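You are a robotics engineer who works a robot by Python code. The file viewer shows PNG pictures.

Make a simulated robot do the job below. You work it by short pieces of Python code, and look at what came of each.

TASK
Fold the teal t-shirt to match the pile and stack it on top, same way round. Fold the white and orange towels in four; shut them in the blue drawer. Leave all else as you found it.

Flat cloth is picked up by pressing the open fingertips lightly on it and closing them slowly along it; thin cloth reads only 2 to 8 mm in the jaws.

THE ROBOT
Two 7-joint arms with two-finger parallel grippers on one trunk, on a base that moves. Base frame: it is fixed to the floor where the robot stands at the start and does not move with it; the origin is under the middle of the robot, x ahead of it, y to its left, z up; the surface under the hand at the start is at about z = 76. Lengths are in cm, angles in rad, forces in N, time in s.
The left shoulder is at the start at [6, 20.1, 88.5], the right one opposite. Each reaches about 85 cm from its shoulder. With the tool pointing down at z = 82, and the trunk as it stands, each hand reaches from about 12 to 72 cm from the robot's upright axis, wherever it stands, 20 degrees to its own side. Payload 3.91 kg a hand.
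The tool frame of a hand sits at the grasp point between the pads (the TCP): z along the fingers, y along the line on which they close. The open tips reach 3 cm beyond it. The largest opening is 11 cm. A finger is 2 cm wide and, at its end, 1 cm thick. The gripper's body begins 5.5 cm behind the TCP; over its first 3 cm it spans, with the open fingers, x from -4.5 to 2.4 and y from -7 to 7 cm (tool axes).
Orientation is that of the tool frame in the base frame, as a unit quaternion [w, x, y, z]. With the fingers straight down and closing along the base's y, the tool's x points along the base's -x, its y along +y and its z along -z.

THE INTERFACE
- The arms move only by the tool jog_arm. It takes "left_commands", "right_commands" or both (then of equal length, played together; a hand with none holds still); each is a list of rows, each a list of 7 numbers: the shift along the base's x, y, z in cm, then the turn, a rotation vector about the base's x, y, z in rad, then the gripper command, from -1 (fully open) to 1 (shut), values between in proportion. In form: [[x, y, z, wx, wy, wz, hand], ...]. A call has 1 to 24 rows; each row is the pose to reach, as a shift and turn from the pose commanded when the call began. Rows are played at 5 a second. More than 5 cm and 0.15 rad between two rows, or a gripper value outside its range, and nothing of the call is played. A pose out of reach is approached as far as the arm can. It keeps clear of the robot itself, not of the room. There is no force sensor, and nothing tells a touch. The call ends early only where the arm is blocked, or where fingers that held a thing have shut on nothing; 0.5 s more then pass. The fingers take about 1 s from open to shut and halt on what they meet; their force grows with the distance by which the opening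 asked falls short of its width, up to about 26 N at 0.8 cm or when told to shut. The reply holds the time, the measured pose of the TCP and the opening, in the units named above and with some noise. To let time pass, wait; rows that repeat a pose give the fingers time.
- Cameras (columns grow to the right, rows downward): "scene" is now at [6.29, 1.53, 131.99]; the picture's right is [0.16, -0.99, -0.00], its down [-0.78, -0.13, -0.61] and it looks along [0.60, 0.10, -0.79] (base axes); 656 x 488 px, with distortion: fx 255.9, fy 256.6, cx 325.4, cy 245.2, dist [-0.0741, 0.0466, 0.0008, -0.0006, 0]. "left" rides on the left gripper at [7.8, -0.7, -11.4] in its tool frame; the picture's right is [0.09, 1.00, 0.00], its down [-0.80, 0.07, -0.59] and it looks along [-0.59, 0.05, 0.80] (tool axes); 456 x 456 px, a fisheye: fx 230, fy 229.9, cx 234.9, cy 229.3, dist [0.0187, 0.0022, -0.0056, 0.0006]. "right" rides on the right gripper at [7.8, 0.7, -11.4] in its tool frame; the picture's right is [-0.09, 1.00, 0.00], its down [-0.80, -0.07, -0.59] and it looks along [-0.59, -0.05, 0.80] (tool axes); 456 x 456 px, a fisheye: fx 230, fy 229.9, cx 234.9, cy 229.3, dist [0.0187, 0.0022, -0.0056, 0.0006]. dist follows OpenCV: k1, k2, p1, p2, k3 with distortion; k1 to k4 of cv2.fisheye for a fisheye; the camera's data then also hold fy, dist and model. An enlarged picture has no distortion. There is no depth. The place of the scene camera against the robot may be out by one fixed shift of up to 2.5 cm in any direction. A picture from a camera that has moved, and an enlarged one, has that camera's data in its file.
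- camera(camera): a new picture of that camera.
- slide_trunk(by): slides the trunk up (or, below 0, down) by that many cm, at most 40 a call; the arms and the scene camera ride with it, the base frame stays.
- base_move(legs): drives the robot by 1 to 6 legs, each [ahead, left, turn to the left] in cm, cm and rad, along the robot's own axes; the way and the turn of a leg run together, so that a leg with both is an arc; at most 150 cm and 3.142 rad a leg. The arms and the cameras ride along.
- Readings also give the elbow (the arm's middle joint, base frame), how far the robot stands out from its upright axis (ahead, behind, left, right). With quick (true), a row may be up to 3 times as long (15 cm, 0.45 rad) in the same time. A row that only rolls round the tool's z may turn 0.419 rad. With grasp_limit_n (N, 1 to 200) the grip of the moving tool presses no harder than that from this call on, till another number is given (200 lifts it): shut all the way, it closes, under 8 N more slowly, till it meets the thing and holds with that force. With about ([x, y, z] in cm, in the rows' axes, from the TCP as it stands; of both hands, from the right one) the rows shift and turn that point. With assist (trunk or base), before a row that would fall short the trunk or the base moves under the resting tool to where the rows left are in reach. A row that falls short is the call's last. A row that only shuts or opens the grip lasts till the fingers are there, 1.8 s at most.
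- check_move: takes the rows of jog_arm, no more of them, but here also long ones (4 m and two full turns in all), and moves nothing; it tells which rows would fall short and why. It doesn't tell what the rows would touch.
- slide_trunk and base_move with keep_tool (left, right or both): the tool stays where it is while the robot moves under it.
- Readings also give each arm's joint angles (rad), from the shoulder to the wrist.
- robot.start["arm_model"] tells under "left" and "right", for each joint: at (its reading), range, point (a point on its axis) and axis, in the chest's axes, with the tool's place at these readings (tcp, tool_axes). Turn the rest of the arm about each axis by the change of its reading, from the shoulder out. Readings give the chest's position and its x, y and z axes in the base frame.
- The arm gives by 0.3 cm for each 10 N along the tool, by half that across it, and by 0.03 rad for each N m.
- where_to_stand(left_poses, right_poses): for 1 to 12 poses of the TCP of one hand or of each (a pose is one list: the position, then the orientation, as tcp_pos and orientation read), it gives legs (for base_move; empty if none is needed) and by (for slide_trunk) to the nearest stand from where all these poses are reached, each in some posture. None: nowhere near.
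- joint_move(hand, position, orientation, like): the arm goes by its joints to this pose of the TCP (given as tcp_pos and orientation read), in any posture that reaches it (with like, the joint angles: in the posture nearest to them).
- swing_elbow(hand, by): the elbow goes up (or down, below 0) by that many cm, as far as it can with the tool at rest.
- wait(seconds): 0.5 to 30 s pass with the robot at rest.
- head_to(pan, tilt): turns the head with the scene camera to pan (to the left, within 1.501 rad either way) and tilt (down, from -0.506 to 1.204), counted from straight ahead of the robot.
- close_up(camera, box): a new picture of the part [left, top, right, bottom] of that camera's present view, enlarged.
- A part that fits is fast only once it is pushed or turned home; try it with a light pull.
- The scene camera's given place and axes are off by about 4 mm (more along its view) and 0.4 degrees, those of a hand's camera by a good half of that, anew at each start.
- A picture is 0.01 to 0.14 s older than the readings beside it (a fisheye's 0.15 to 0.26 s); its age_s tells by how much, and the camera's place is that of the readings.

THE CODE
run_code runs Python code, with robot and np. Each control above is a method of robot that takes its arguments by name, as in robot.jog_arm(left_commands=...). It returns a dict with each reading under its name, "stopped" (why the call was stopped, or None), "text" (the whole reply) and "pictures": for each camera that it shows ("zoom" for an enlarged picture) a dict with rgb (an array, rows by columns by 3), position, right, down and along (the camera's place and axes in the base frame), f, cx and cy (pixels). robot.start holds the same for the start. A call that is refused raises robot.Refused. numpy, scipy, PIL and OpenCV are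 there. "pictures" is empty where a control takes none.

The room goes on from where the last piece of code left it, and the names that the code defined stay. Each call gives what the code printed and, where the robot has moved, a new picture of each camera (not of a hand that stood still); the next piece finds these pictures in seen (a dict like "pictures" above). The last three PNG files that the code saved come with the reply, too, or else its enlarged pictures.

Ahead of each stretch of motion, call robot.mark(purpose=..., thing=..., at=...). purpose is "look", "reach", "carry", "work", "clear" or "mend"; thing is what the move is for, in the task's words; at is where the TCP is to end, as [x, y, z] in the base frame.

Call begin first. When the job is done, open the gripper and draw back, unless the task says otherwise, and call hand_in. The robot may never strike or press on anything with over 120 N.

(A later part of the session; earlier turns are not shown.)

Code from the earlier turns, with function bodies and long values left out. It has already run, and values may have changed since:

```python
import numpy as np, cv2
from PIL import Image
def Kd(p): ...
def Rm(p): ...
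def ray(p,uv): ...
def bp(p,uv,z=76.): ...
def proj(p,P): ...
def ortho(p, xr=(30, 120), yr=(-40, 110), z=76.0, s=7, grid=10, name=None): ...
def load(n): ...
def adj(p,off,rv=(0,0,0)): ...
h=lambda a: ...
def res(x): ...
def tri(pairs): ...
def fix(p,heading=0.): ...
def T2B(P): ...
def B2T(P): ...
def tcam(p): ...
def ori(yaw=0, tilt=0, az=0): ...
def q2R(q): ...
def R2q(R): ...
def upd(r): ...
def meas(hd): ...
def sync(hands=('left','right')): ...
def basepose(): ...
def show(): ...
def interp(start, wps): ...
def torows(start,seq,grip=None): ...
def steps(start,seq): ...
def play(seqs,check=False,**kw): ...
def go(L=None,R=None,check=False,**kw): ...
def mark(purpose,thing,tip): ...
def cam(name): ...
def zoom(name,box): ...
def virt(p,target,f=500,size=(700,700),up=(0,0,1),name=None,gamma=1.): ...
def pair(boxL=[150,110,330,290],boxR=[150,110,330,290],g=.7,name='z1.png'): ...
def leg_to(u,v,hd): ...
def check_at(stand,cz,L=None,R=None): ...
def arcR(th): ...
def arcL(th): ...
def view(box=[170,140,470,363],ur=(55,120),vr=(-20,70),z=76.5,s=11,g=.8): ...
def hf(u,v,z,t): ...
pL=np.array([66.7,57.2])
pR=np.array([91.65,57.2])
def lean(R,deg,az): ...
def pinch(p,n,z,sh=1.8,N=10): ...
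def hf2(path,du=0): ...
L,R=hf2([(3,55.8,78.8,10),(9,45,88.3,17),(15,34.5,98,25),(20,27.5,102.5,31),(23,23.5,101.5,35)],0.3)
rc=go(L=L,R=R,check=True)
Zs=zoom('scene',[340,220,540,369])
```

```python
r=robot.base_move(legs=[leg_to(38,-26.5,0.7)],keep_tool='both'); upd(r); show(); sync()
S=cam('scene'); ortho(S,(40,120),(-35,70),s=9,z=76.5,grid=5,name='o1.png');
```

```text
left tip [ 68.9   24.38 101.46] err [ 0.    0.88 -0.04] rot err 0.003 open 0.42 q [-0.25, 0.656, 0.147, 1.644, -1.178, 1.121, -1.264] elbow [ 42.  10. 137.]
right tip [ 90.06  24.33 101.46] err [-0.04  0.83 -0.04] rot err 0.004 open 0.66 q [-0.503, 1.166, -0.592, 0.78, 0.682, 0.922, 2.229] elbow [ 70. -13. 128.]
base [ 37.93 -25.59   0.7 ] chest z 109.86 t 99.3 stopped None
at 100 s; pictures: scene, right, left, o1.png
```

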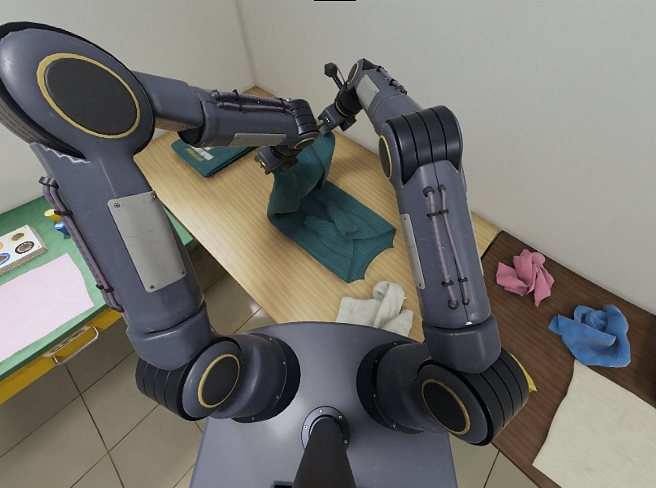

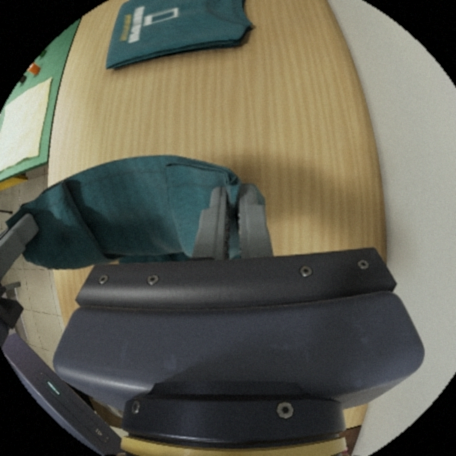

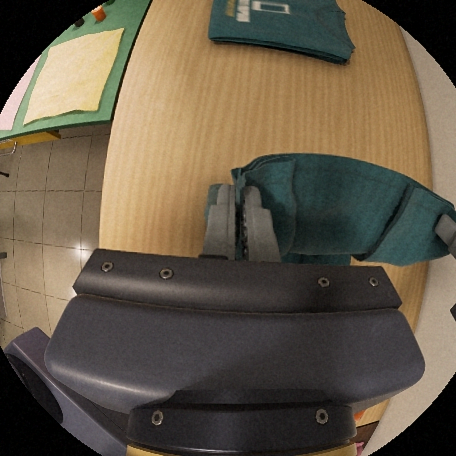

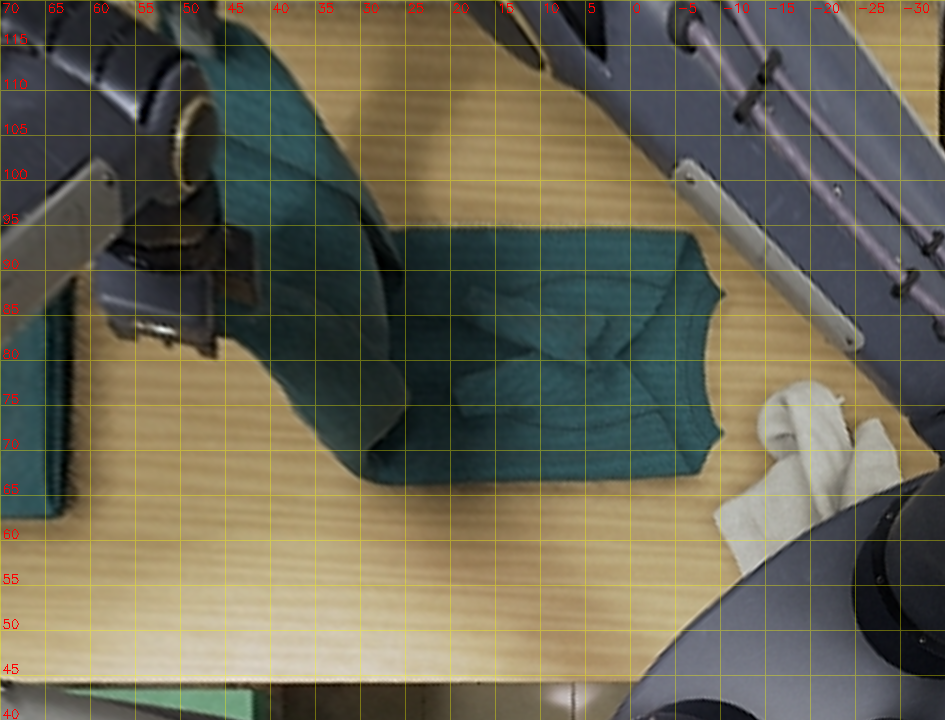

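```python
CL=cam('left'); ortho(CL,(35,100),(10,75),s=10,z=76.0,grid=5,name='o2.png');
def hf3(path):
    return [(t,[69.1,v,z],ori(-90,tl,90),0) for t,v,z,tl in path],[(t,[90.3,v,z],ori(-90,tl,90),0) for t,v,z,tl in path]
L,R=hf3([(5,18,97,38),(12,8,87,42),(17,2,81.5,45)])
rc=go(L=L,R=R,check=True)
if 'every row' in rc['text']:
    r=go(L=L,R=R); show()
    CL=cam('left'); CR=cam('right')
    a=ortho(CL,(55,105),(-15,40),s=11,z=77,grid=5); b=ortho(CR,(55,105),(-15,40),s=11,z=77,grid=5); Image.fromarray(np.hstack([a,b])).save('o1.png')
    Zs=zoom('scene',[250,150,450,299]); Image.fromarray((np.clip((Zs['rgb']/255.)**.7,0,1)*255).astype(np.uint8)).resize((1312,978),Image.LANCZOS).save('z1.png')
```

```text
left rows 17 max step 2.18 0.011
right rows 17 max step 2.18 0.011
every row is in reach
left tip [69.19  1.93 81.5 ] err [ 0.09 -0.07 -0.  ] rot err 0.003 open 0.42 q [-0.7, 1.302, 0.12, 1.737, -1.354, 1.203, -0.339] elbow [ 59.  -3. 126.]
right tip [90.33  1.96 81.52] err [ 0.03 -0.04  0.02] rot err 0.004 open 0.66 q [0.428, 1.012, 0.298, 1.693, 1.129, 0.171, 0.773] elbow [ 86. -34. 123.]
base [ 37.94 -25.57   0.7 ] chest z 109.89 t 103.7 stopped None
at 104 s; pictures: scene, right, left, o2.png, o1.png, z1.png
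```

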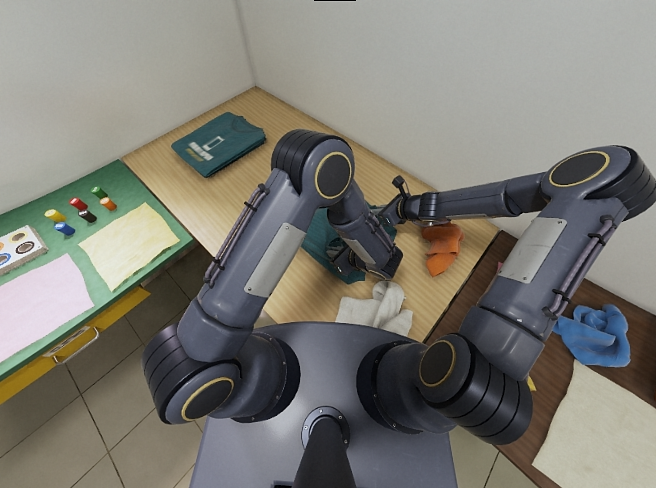

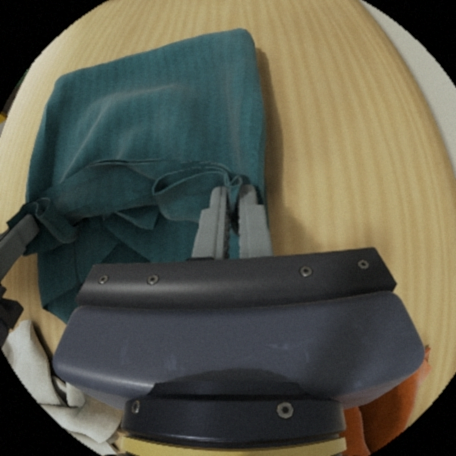

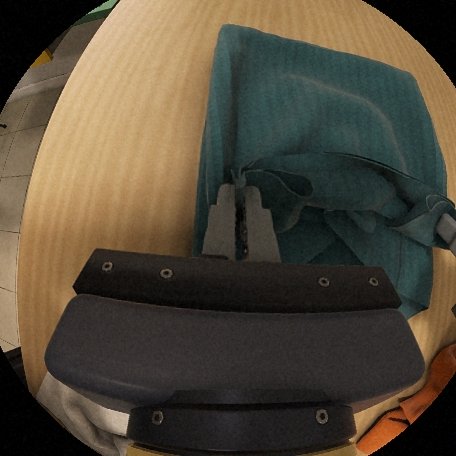

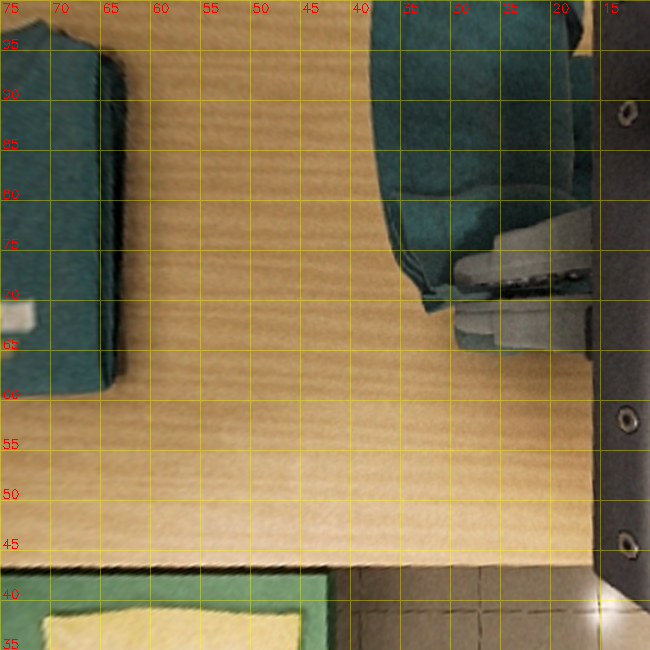

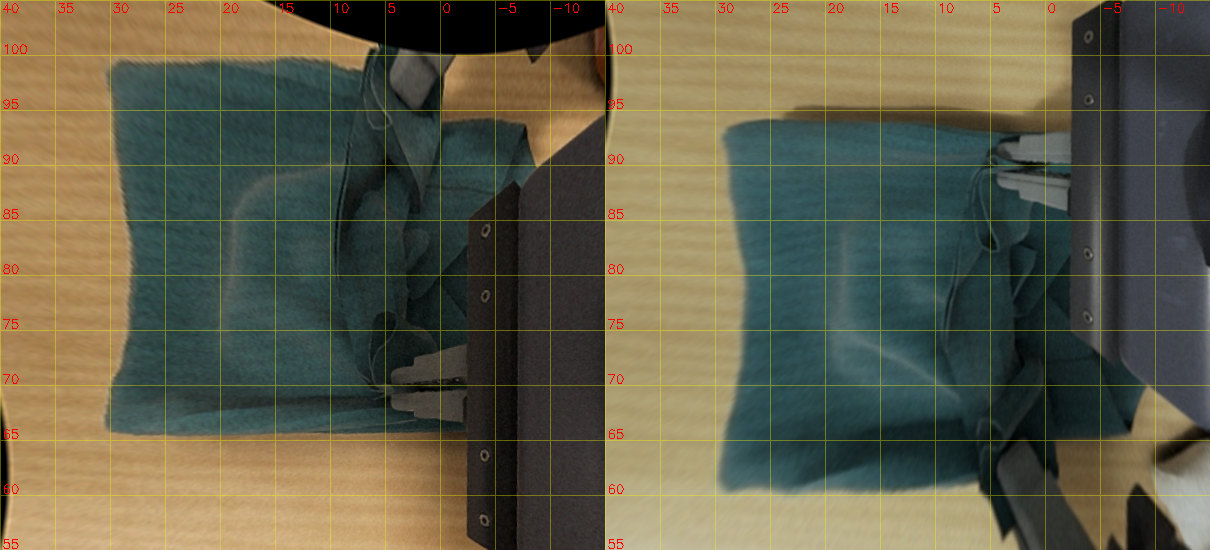

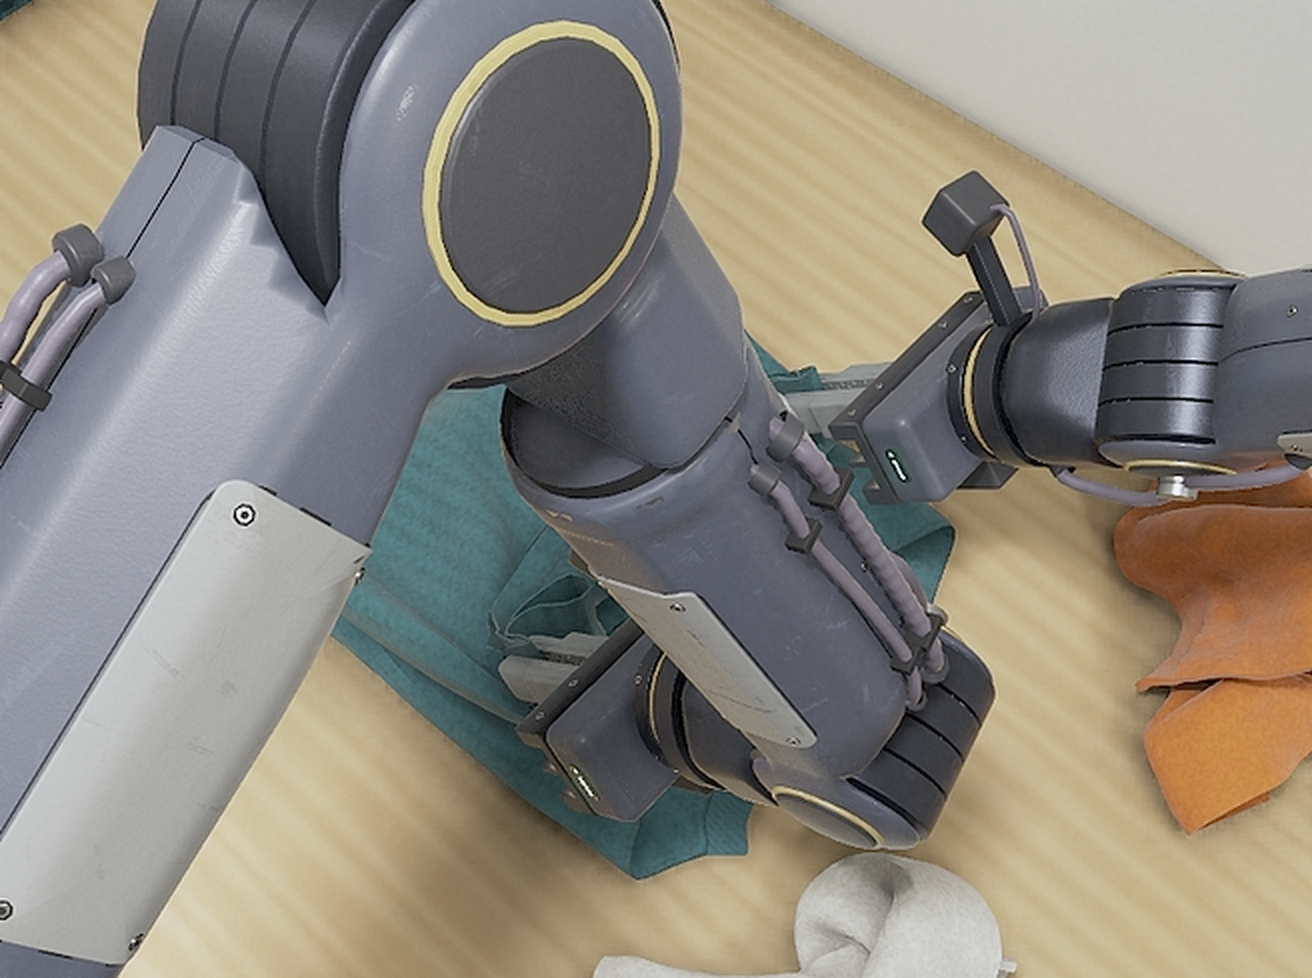

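```python
L,R=hf3([(5,-3.2,79.3,48)])
rc=go(L=L,R=R,check=True)
if 'every row' in rc['text']:
    r=go(L=L,R=R); show()
    CL=cam('left'); CR=cam('right')
    a=ortho(CL,(55,105),(-15,40),s=11,z=78,grid=5); b=ortho(CR,(55,105),(-15,40),s=11,z=78,grid=5); Image.fromarray(np.hstack([a,b])).save('o1.png')
    pair([170,20,456,306],[0,20,286,306],g=.65)
```

```text
left rows 5 max step 1.16 0.010
right rows 5 max step 1.16 0.010
every row is in reach
left tip [69.13 -3.31 79.34] err [ 0.03 -0.11  0.04] rot err 0.006 open 0.42 q [-0.81, 1.436, 0.155, 1.635, -1.295, 1.286, -0.276] elbow [ 61.  -8. 122.]
right tip [90.38 -3.33 79.31] err [ 0.08 -0.13  0.01] rot err 0.005 open 0.66 q [0.696, 1.056, 0.443, 1.77, 1.183, 0.157, 0.489] elbow [ 88. -41. 119.]
base [ 37.94 -25.57   0.7 ] chest z 109.83 t 105.6 stopped None
at 106 s; pictures: scene, right, left, o1.png, z1.png
```

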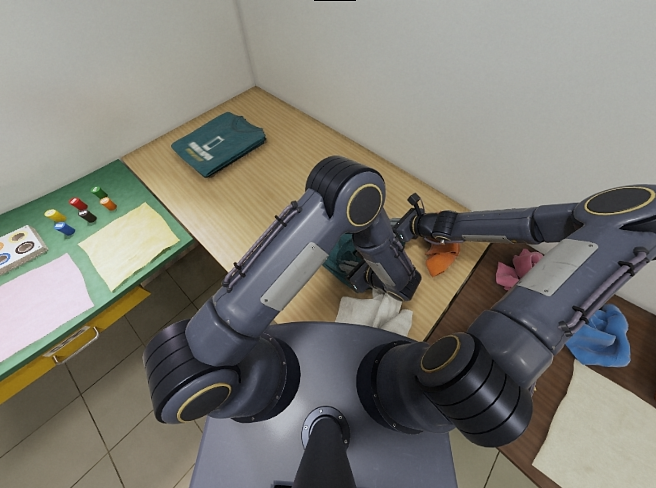

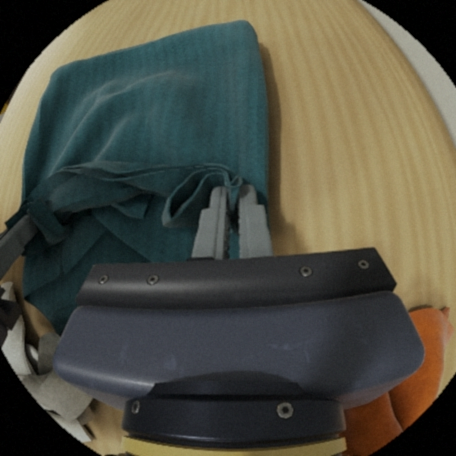

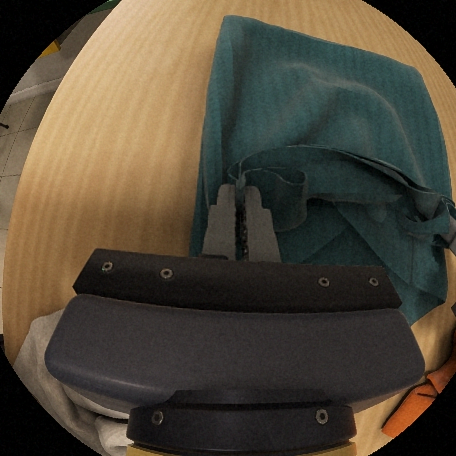

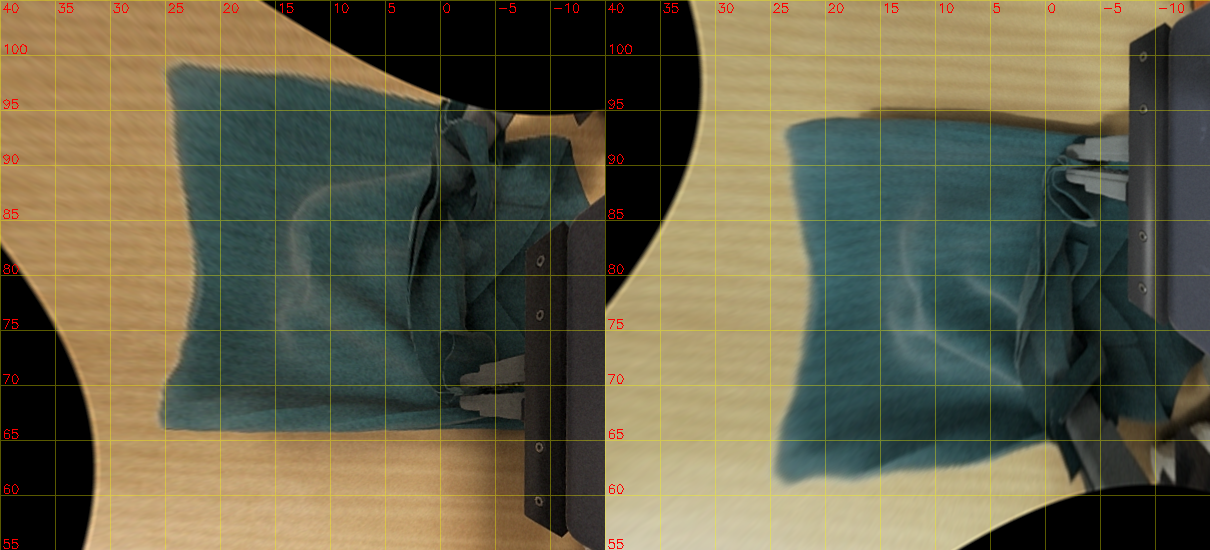

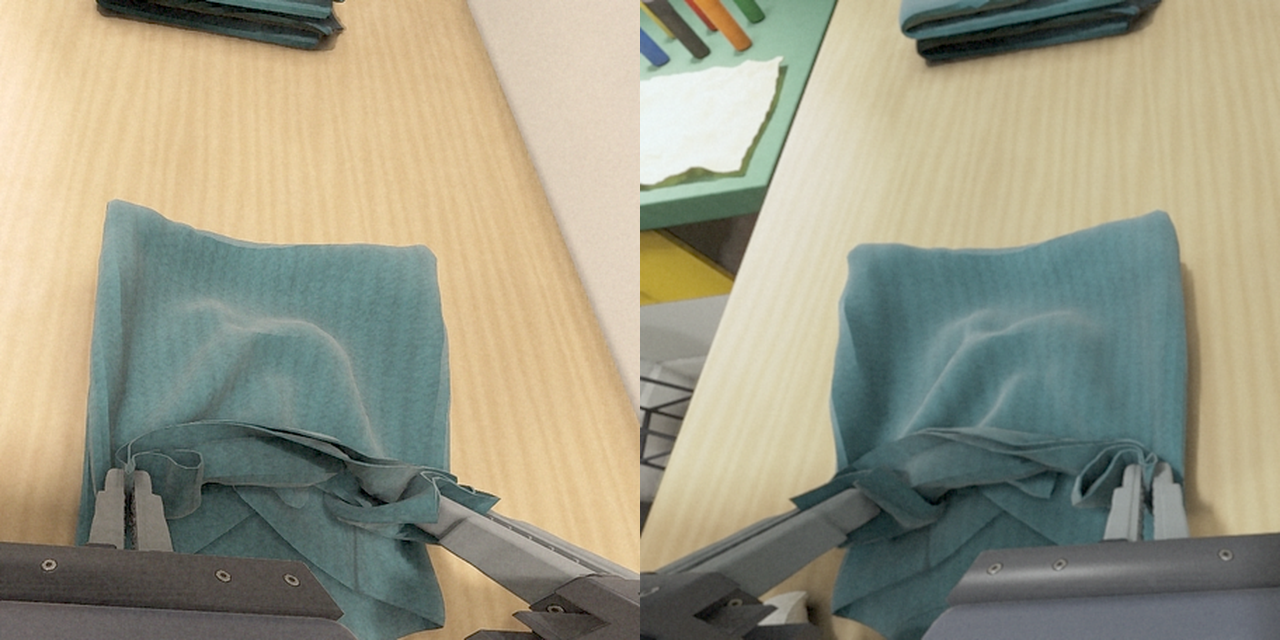

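```python
L=[(2,[68.8,-3.6,79.0],None,0),(4,[68.0,-3.8,79.0],None,3.6),(5,[67.9,-3.9,79.1],None,3.6),(8,[67.9,-6,81.5],ori(-90,45,90),3.8),(11,[68,-5,87],ori(-85,34,90),4.5),(18,[68.5,0,93],ori(-45,10,90),6.5)]
R=[(2,[90.6,-3.6,79.0],None,0),(4,[91.4,-3.8,79.0],None,3.6),(5,[91.5,-3.9,79.1],None,3.6),(8,[91.5,-6,81.5],ori(-90,45,90),3.8),(11,[91.5,-5,87],ori(-85,34,90),4.5),(18,[91,0,93],ori(-45,10,90),6.5)]
rc=go(L=L,R=R,check=True)
if 'every row' in rc['text']:
    mark('clear','teal t-shirt',[91,0,93])
    r=go(L=L,R=R); show()
    CL=cam('left'); CR=cam('right')
    a=ortho(CL,(55,105),(-20,35),s=11,z=77.5,grid=5); b=ortho(CR,(55,105),(-20,35),s=11,z=77.5,grid=5); Image.fromarray(np.hstack([a,b])).save('o1.png')
```

```text
left rows 18 max step 2.31 0.116
right rows 18 max step 2.31 0.116
every row is in reach
left tip [68.58 -0.08 92.97] err [ 0.08 -0.08 -0.03] rot err 0.004 open 6.48 q [-0.377, 0.798, 0.374, 1.834, -0.88, 1.012, -0.171] elbow [ 47.   8. 135.]
right tip [91.06 -0.07 92.97] err [ 0.06 -0.07 -0.03] rot err 0.003 open 6.54 q [-0.424, 0.848, -0.538, 1.442, 0.232, 0.833, 1.384] elbow [ 72. -21. 134.]
base [ 37.94 -25.57   0.7 ] chest z 109.92 t 111.2 stopped None
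at 111 s; pictures: scene, right, left, o1.png
```

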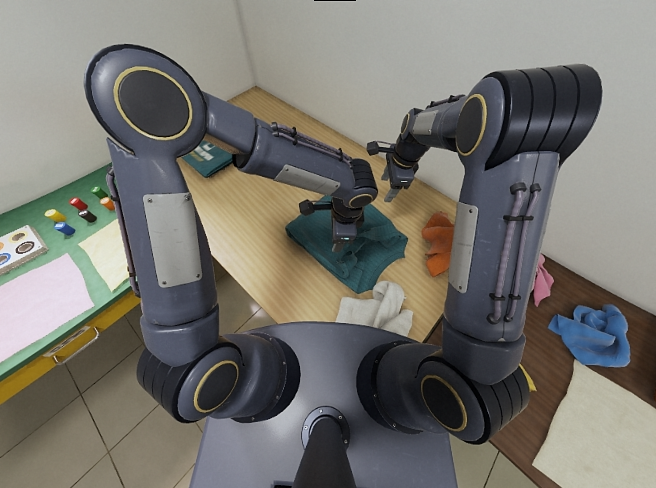

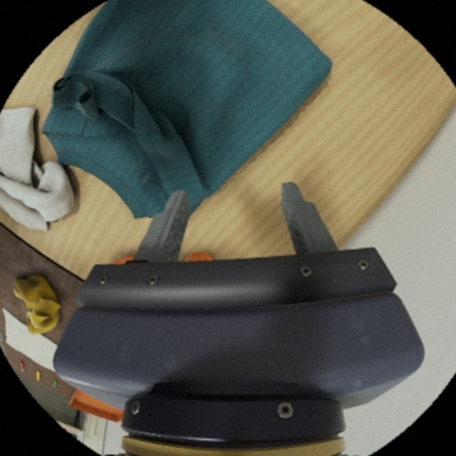

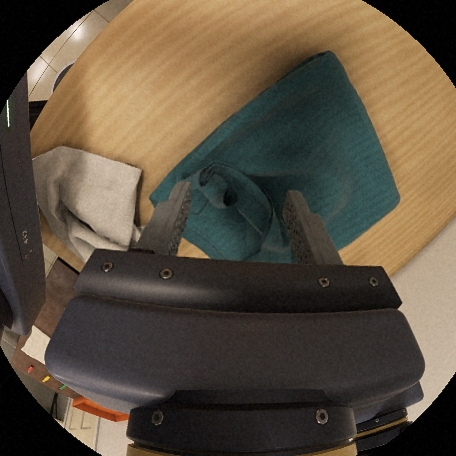

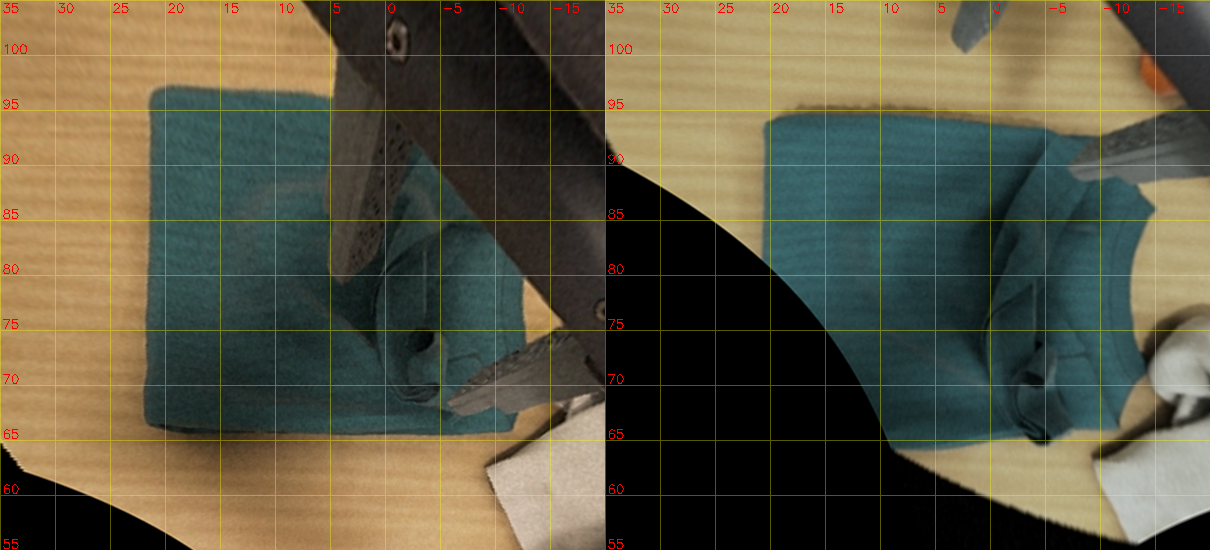

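```python
pair([160,120,320,280],[30,50,220,240],g=.55)
Zs=zoom('scene',[275,185,415,300]); Image.fromarray((np.clip((Zs['rgb']/255.)**.6,0,1)*255).astype(np.uint8)).resize((1200,978),Image.LANCZOS).save('z2.png')
```

```text
at 111 s; pictures: z1.png, z2.png
```

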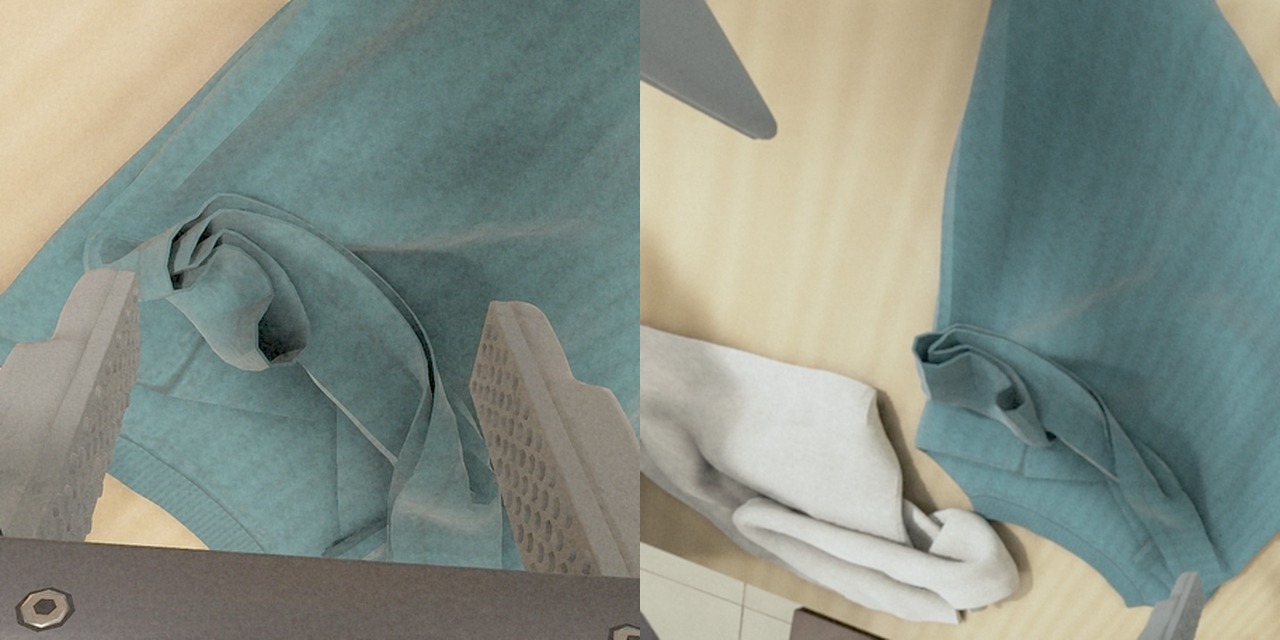

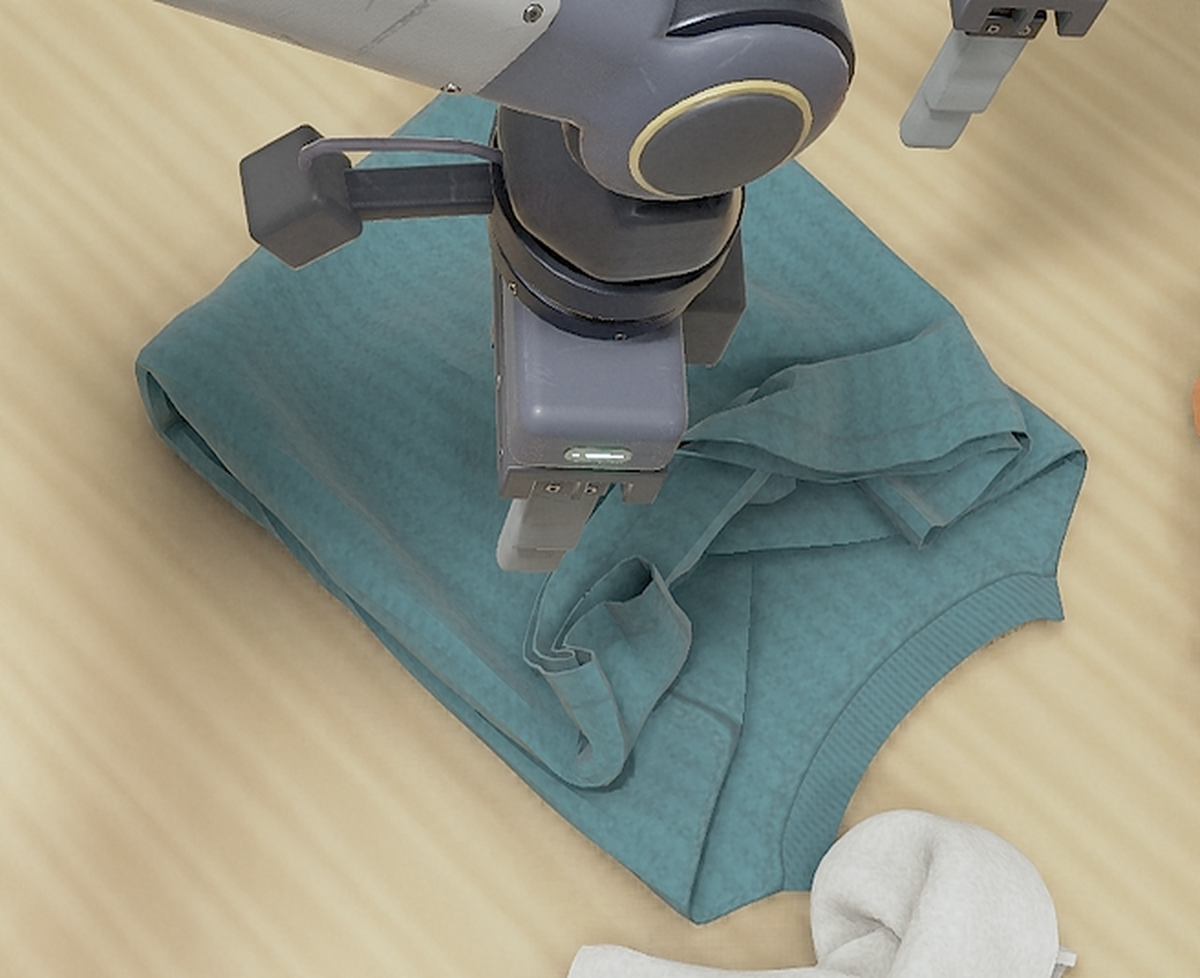

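```python
def dr(v,u,z,t): return ([u,v,z],ori(-90,t,0))
P=[(80,116,45),(94,115,62),(88,106,58),(75,93,50),(64,81,48),(60,80,48),(52,88,35)]
for st in((33,35,0.6),(35,36,0.5),(33,37,0.7)):
  for cz in (109.9,114.4):
    print(st,cz)
    check_at(st,cz,[([65,75,112],ori(-60,20,0))]+[dr(87,*p) for p in P],[([80,58,112],ori(-60,20,0))]+[dr(65,*p) for p in P])
```

```text
(33, 35, 0.6) 109.9
left hand would fall short: row 6 (row 6: the arm would meet the other arm; short by 7.2 cm and 0.017 rad; another posture of the arm reaches the last pose; with assist the robot looks for a place from which the rows are in reach)
right hand would fall short: row 6 (row 6: the arm would meet the other arm; short by 12.1 cm and 0.035 rad; another posture of the arm reaches the last pose; with assist the robot looks for a place from which the rows are in reach)
(33, 35, 0.6) 114.4
right hand would fall short: row 6, 7, 8 (row 6: the arm would meet the other arm; short by 16.2 cm and 0.052 rad; another posture of the arm reaches the last pose; with assist the robot looks for a place from which the rows are in reach)
(35, 36, 0.5) 109.9
right hand would fall short: row 6, 7, 8 (row 6: the arm would meet the other arm; short by 13.9 cm and 0.035 rad; no clear posture reaches the last pose from here; it does with the base 0.0 cm ahead and 10.0 to the left; it does with the tool turned by [-0.192, 0.489, 0.0] rad about the base axes; with assist the robot looks for a place from which the rows are in reach)
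(35, 36, 0.5) 114.4
right hand would fall short: row 5, 6, 7, 8 (row 5: the arm would meet the other arm; short by 3.2 cm and 0.017 rad; no clear posture reaches the last pose from here; it does with the base -7.1 cm ahead and 7.1 to the left; it does with the tool turned by [-0.105, 0.244, 0.0] rad about the base axes; with assist the robot looks for a place from which the rows are in reach)
(33, 37, 0.7) 109.9
right hand would fall short: row 6, 7, 8 (row 6: the arm would meet the other arm; short by 10.9 cm and 0.017 rad; another posture of the arm reaches the last pose; with assist the robot looks for a place from which the rows are in reach)
(33, 37, 0.7) 114.4
right hand would fall short: row 6, 7, 8 (row 6: the arm would meet the other arm; short by 15.2 cm and 0.035 rad; another posture of the arm reaches the last pose; with assist the robot looks for a place from which the rows are in reach)
at 111 s; pictures: scene
```

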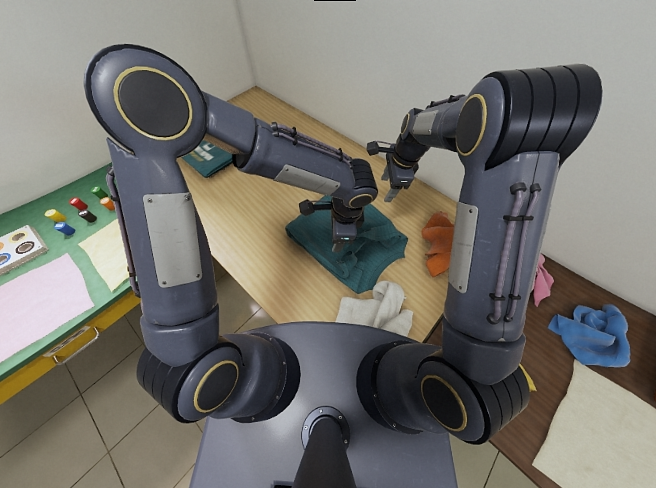

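```python
import io,contextlib,re
def chk(stand,cz,L,R):
    f=io.StringIO()
    with contextlib.redirect_stdout(f): check_at(stand,cz,L,R)
    t=f.getvalue()
    if 'every row' in t: return 'OK'
    return ' | '.join(m[0][0]+':'+m[1]+' '+m[2][:32]+' '+m[3] for m in re.findall(r'(left|right) hand would fall short: row ([\d, ]+) \(row \d+: ([^;]*); short by ([\d.]+)',t))
P=[(80,116,45),(93,115,65),(88,106,58),(75,93,48),(64,81,42),(61,80,42),(55,87,30)]
for st in[(u,v,hh) for u in(26,30) for v in(34,38) for hh in(0.45,0.7,0.95)]:
    print(st,chk(st,109.9,[([65,75,112],ori(-60,20,0))]+[dr(87,*p) for p in P],[([80,58,112],ori(-60,20,0))]+[dr(65,*p) for p in P]))
```

```text
(26, 34, 0.45) l:7, 8 the arm would meet the other arm 0.8 | r:6, 7 the arm would meet the other arm 4.7
(26, 34, 0.7) l:3 joint 4 at its end (1 is at the  1.2 | r:7 the arm would meet the other arm 3.2
(26, 34, 0.95) l:2, 3, 4, 7 joint 4 at its end (1 is at the  1.8
(26, 38, 0.45) r:6, 7 the arm would meet the other arm 4.0
(26, 38, 0.7) r:7 the arm would meet the other arm 3.2
(26, 38, 0.95) l:3, 4, 7 joint 4 at its end (1 is at the  9.2
(30, 34, 0.45) l:7 the arm would meet the other arm 2.2 | r:6 the arm would meet the other arm 9.0
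(30, 34, 0.7) r:6, 7, 8 the arm would meet the other arm 4.7
(30, 34, 0.95) l:3, 4 joint 4 at its end (1 is at the  6.0 | r:7 the arm would meet the other arm 3.0
(30, 38, 0.45) r:6, 7, 8 the arm would meet the other arm 6.9
(30, 38, 0.7) r:6, 7 the arm would meet the other arm 3.5
(30, 38, 0.95) l:3 joint 4 at its end (1 is at the  0.8 | r:7 the arm would meet the other arm 3.2
at 111 s; pictures: scene
```

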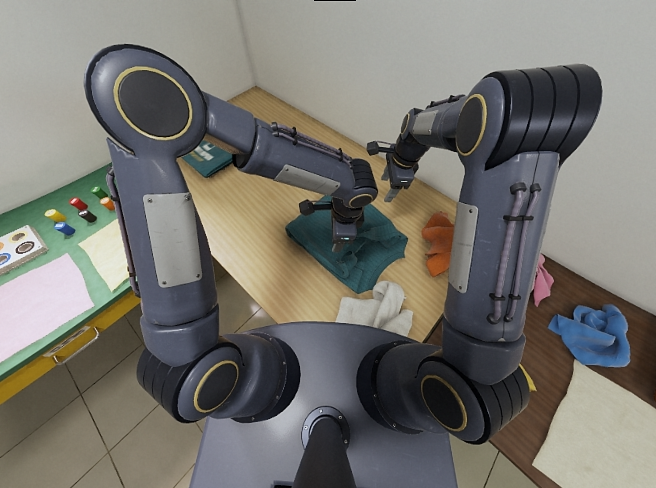

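```python
def fine(P,n):
    P=np.array(P,float); s=np.r_[0,np.cumsum(np.linalg.norm(np.diff(P[:,:2],axis=0),axis=1))]; t=np.linspace(0,s[-1],n)
    return np.stack([np.interp(t,s,P[:,i]) for i in range(P.shape[1])],1)
P=[(80,116,45)]+list(fine([(93,115,65),(88,106,58),(75,93,48),(64,81,42),(61,80,42),(56,86,32)],21))
for st in[(u,v,hh) for u in(26,30,34) for v in(38,) for hh in(0.45,0.7,0.85)]:
    print(st,chk(st,109.9,[([65,75,112],ori(-60,20,0))]+[dr(87,*p) for p in P],[([80,58,112],ori(-60,20,0))]+[dr(65,*p) for p in P]))
print(np.array(P))
```

```text
(26, 38, 0.45) l:20 the arm would meet the other arm 2.0 | r:18, 19 the arm would meet the other arm 0.9
(26, 38, 0.7) r:20 the arm would meet the other arm 2.7
(26, 38, 0.85) l:3, 4 joint 4 at its end (1 is at the  3.7
(30, 38, 0.45) l:21, 22 the arm would meet the other arm 1.2 | r:17, 18, 19, 20, 21 the arm would meet the other arm 1.6
(30, 38, 0.7) r:18, 19, 20, 21 the arm would meet the other arm 0.6
(30, 38, 0.85) r:19, 20, 21 the arm would meet the other arm 0.8
(34, 38, 0.45) OK
(34, 38, 0.7) l:20 the arm would meet the other arm 2.0 | r:17, 18, 19 the arm would meet the other arm 1.8
(34, 38, 0.85) r:18, 19, 20, 21, 22, 23 the arm would meet the other arm 2.3
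[[ 80.   116.    45.  ]
 [ 93.   115.    65.  ]
 [ 91.64 112.56  63.1 ]
 [ 90.28 110.11  61.2 ]
 [ 88.93 107.67  59.3 ]
 [ 87.37 105.37  57.52]
 [ 85.39 103.39  55.99]
 [ 83.42 101.42  54.47]
 [ 81.44  99.44  52.95]
 [ 79.46  97.46  51.43]
 [ 77.48  95.48  49.91]
 [ 75.51  93.51  48.39]
 [ 73.59  91.47  47.23]
 [ 71.7   89.4   46.2 ]
 [ 69.81  87.34  45.17]
 [ 67.92  85.28  44.14]
 [ 66.03  83.22  43.11]
 [ 64.14  81.16  42.08]
 [ 61.55  80.18  42.  ]
 [ 59.58  81.7   39.16]
 [ 57.79  83.85  35.58]
 [ 56.    86.    32.  ]]
at 111 s; pictures: scene
```

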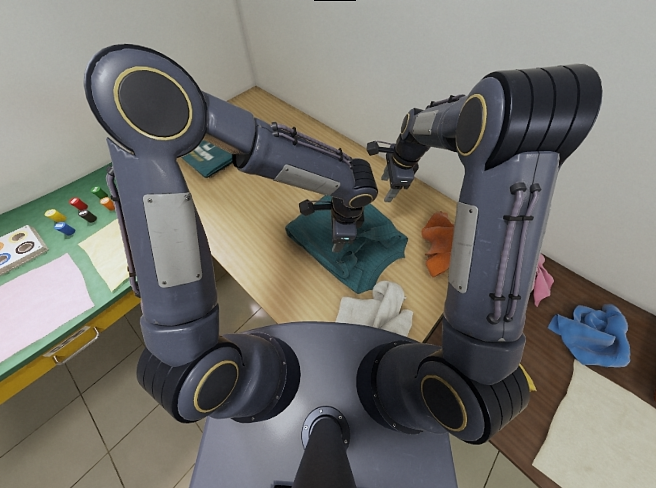

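```python
mark('reach','teal t-shirt',[69.3,20,76])
r=robot.base_move(legs=[leg_to(37,-5,0.7)]); upd(r); sync(); show()
L=[(8,[69.3,20.2,85],ori(0),5.6)]; R=[(8,[91.3,19.8,85],ori(0),5.6)]
rc=go(L=L,R=R,check=True)
if 'every row' in rc['text'] and not r['stopped']:
    r=go(L=L,R=R); show()
    CL=cam('left'); CR=cam('right')
    a=ortho(CL,(57,82),(8,33),s=24,z=78,grid=5); b=ortho(CR,(78,103),(8,33),s=24,z=78,grid=5); Image.fromarray(np.hstack([a,b])).save('o1.png')
```

```text
left tip [67.72 20.58 92.97] err [0. 0. 0.] rot err 0.000 open 6.48 q [-0.377, 0.798, 0.374, 1.834, -0.88, 1.012, -0.171] elbow [ 46.  29. 135.]
right tip [90.23 20.49 92.98] err [0. 0. 0.] rot err 0.000 open 6.54 q [-0.419, 0.848, -0.534, 1.438, 0.234, 0.84, 1.381] elbow [ 71.  -0. 134.]
base [36.67 -4.72  0.69] chest z 109.92 t 113.3 stopped None
left rows 8 max step 1.01 0.101
right rows 8 max step 1.00 0.101
every row is in reach
left tip [69.26 20.2  84.99] err [-0.04  0.   -0.01] rot err 0.006 open 5.7 q [-0.365, 0.956, 0.202, 1.777, -0.737, 0.744, 0.431] elbow [ 50.  29. 132.]
right tip [91.28 19.76 84.97] err [-0.02 -0.04 -0.03] rot err 0.004 open 5.64 q [-0.298, 1.04, -0.398, 1.307, -0.014, 0.859, 0.782] elbow [ 74.   3. 129.]
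base [36.67 -4.72  0.69] chest z 109.92 t 115.5 stopped None
at 116 s; pictures: scene, right, left, o1.png
```

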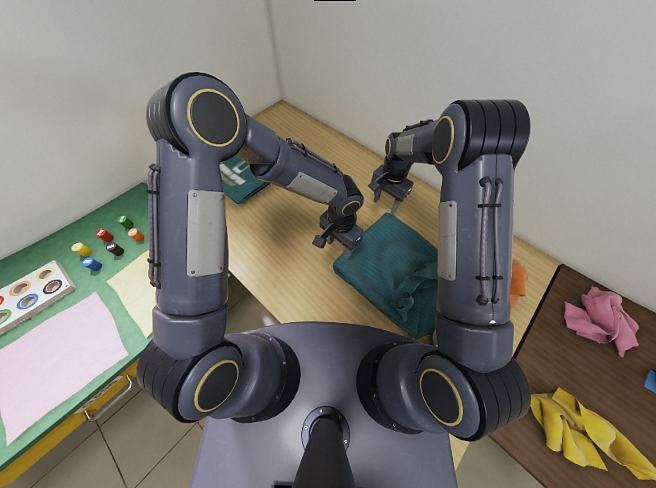

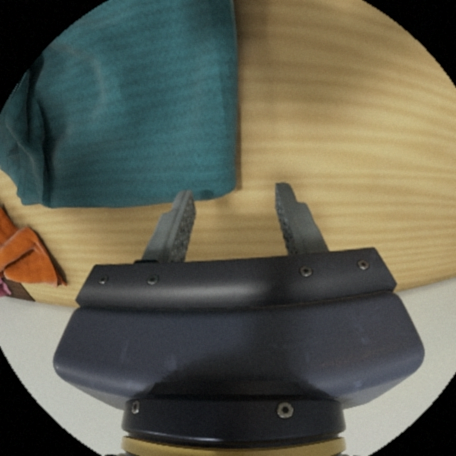

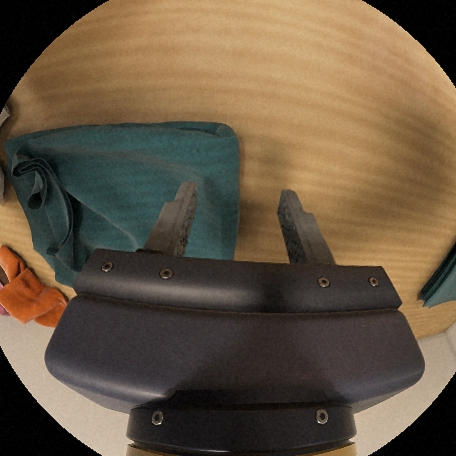

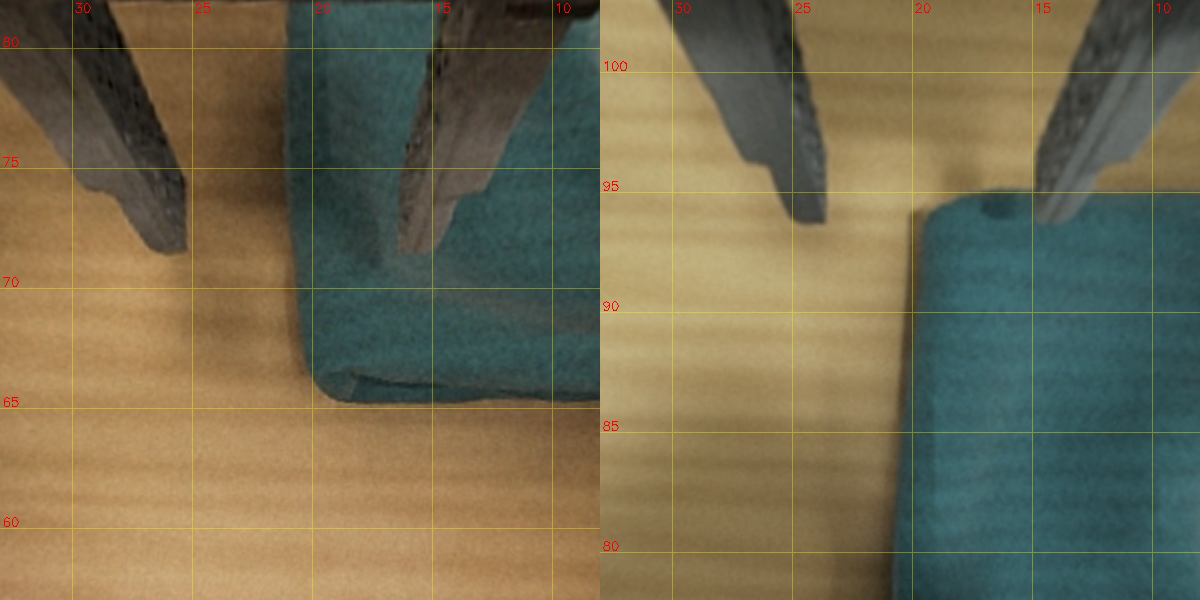

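```python
pL=np.array([69.0,19.0]); pR=np.array([90.7,18.3])
L=[(4,[*pL,79.5],ori(0,5,-90),5.6),(7,[*pL,77],None,None),(9,[*pL,76.15],None,None)]
R=[(4,[*pR,79.5],ori(0,5,-90),5.6),(7,[*pR,77],None,None),(9,[*pR,76.15],None,None)]
r=go(L=L,R=R); show(); pair([140,100,340,300],[140,100,340,300])
```

```text
left tip [69.   18.99 76.49] err [-0.   -0.01  0.34] rot err 0.004 open 5.7 q [-0.293, 1.161, 0.169, 1.737, -0.803, 0.56, 0.44] elbow [ 54.  30. 126.]
right tip [90.72 18.29 76.49] err [ 0.02 -0.01  0.34] rot err 0.009 open 5.67 q [-0.269, 1.232, -0.422, 1.257, -0.03, 0.784, 0.824] elbow [ 75.   6. 123.]
base [36.67 -4.72  0.69] chest z 109.88 t 117.9 stopped None
at 119 s; pictures: scene, right, left, z1.png
```

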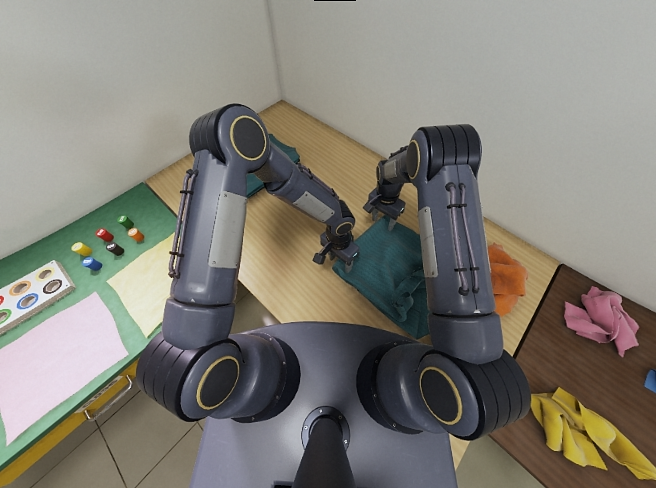

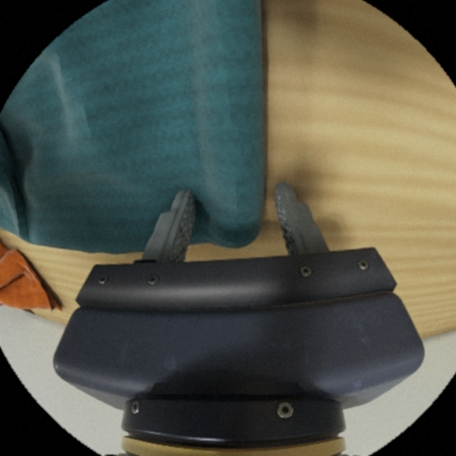

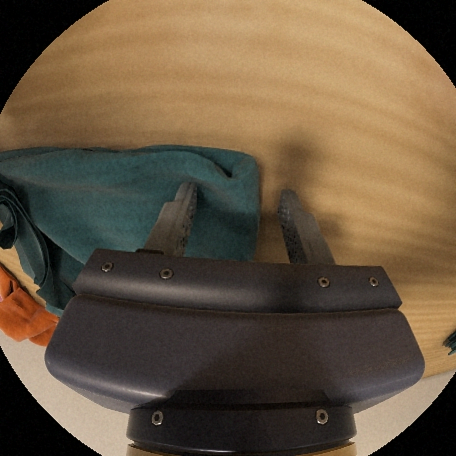

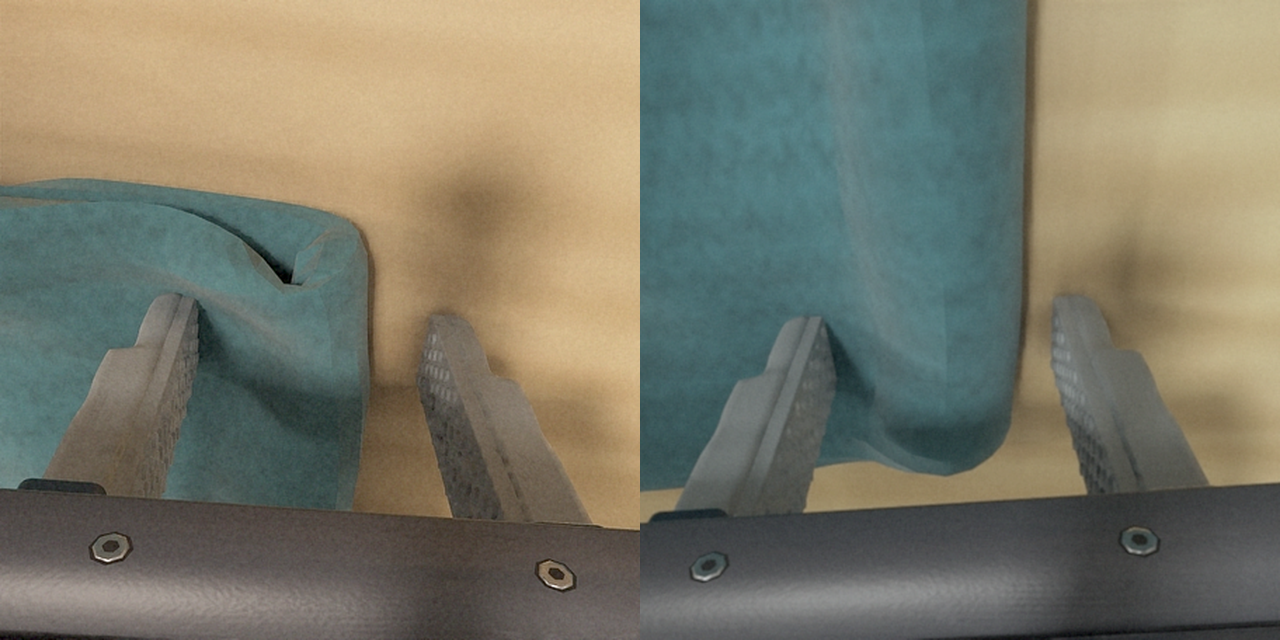

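```python
mark('carry','teal t-shirt',[63,87,80])
n=np.array([0,-1.])
r=go(L=pinch(pL,n,76.2,2.1,12),R=pinch(pR,n,76.2,2.1,12)); show(); pair([140,100,340,300],[140,100,340,300])
```

```text
left tip [69.13 17.04 76.69] err [0.13 0.14 0.49] rot err 0.006 open 0.84 q [-0.346, 1.168, 0.164, 1.745, -0.798, 0.548, 0.489] elbow [ 54.  29. 126.]
right tip [90.61 16.45 76.72] err [-0.09  0.25  0.52] rot err 0.004 open 0.84 q [-0.25, 1.19, -0.419, 1.325, -0.03, 0.745, 0.796] elbow [ 76.   5. 124.]
base [36.67 -4.72  0.69] chest z 109.87 t 123.0 stopped None
at 123 s; pictures: scene, right, left, z1.png
```

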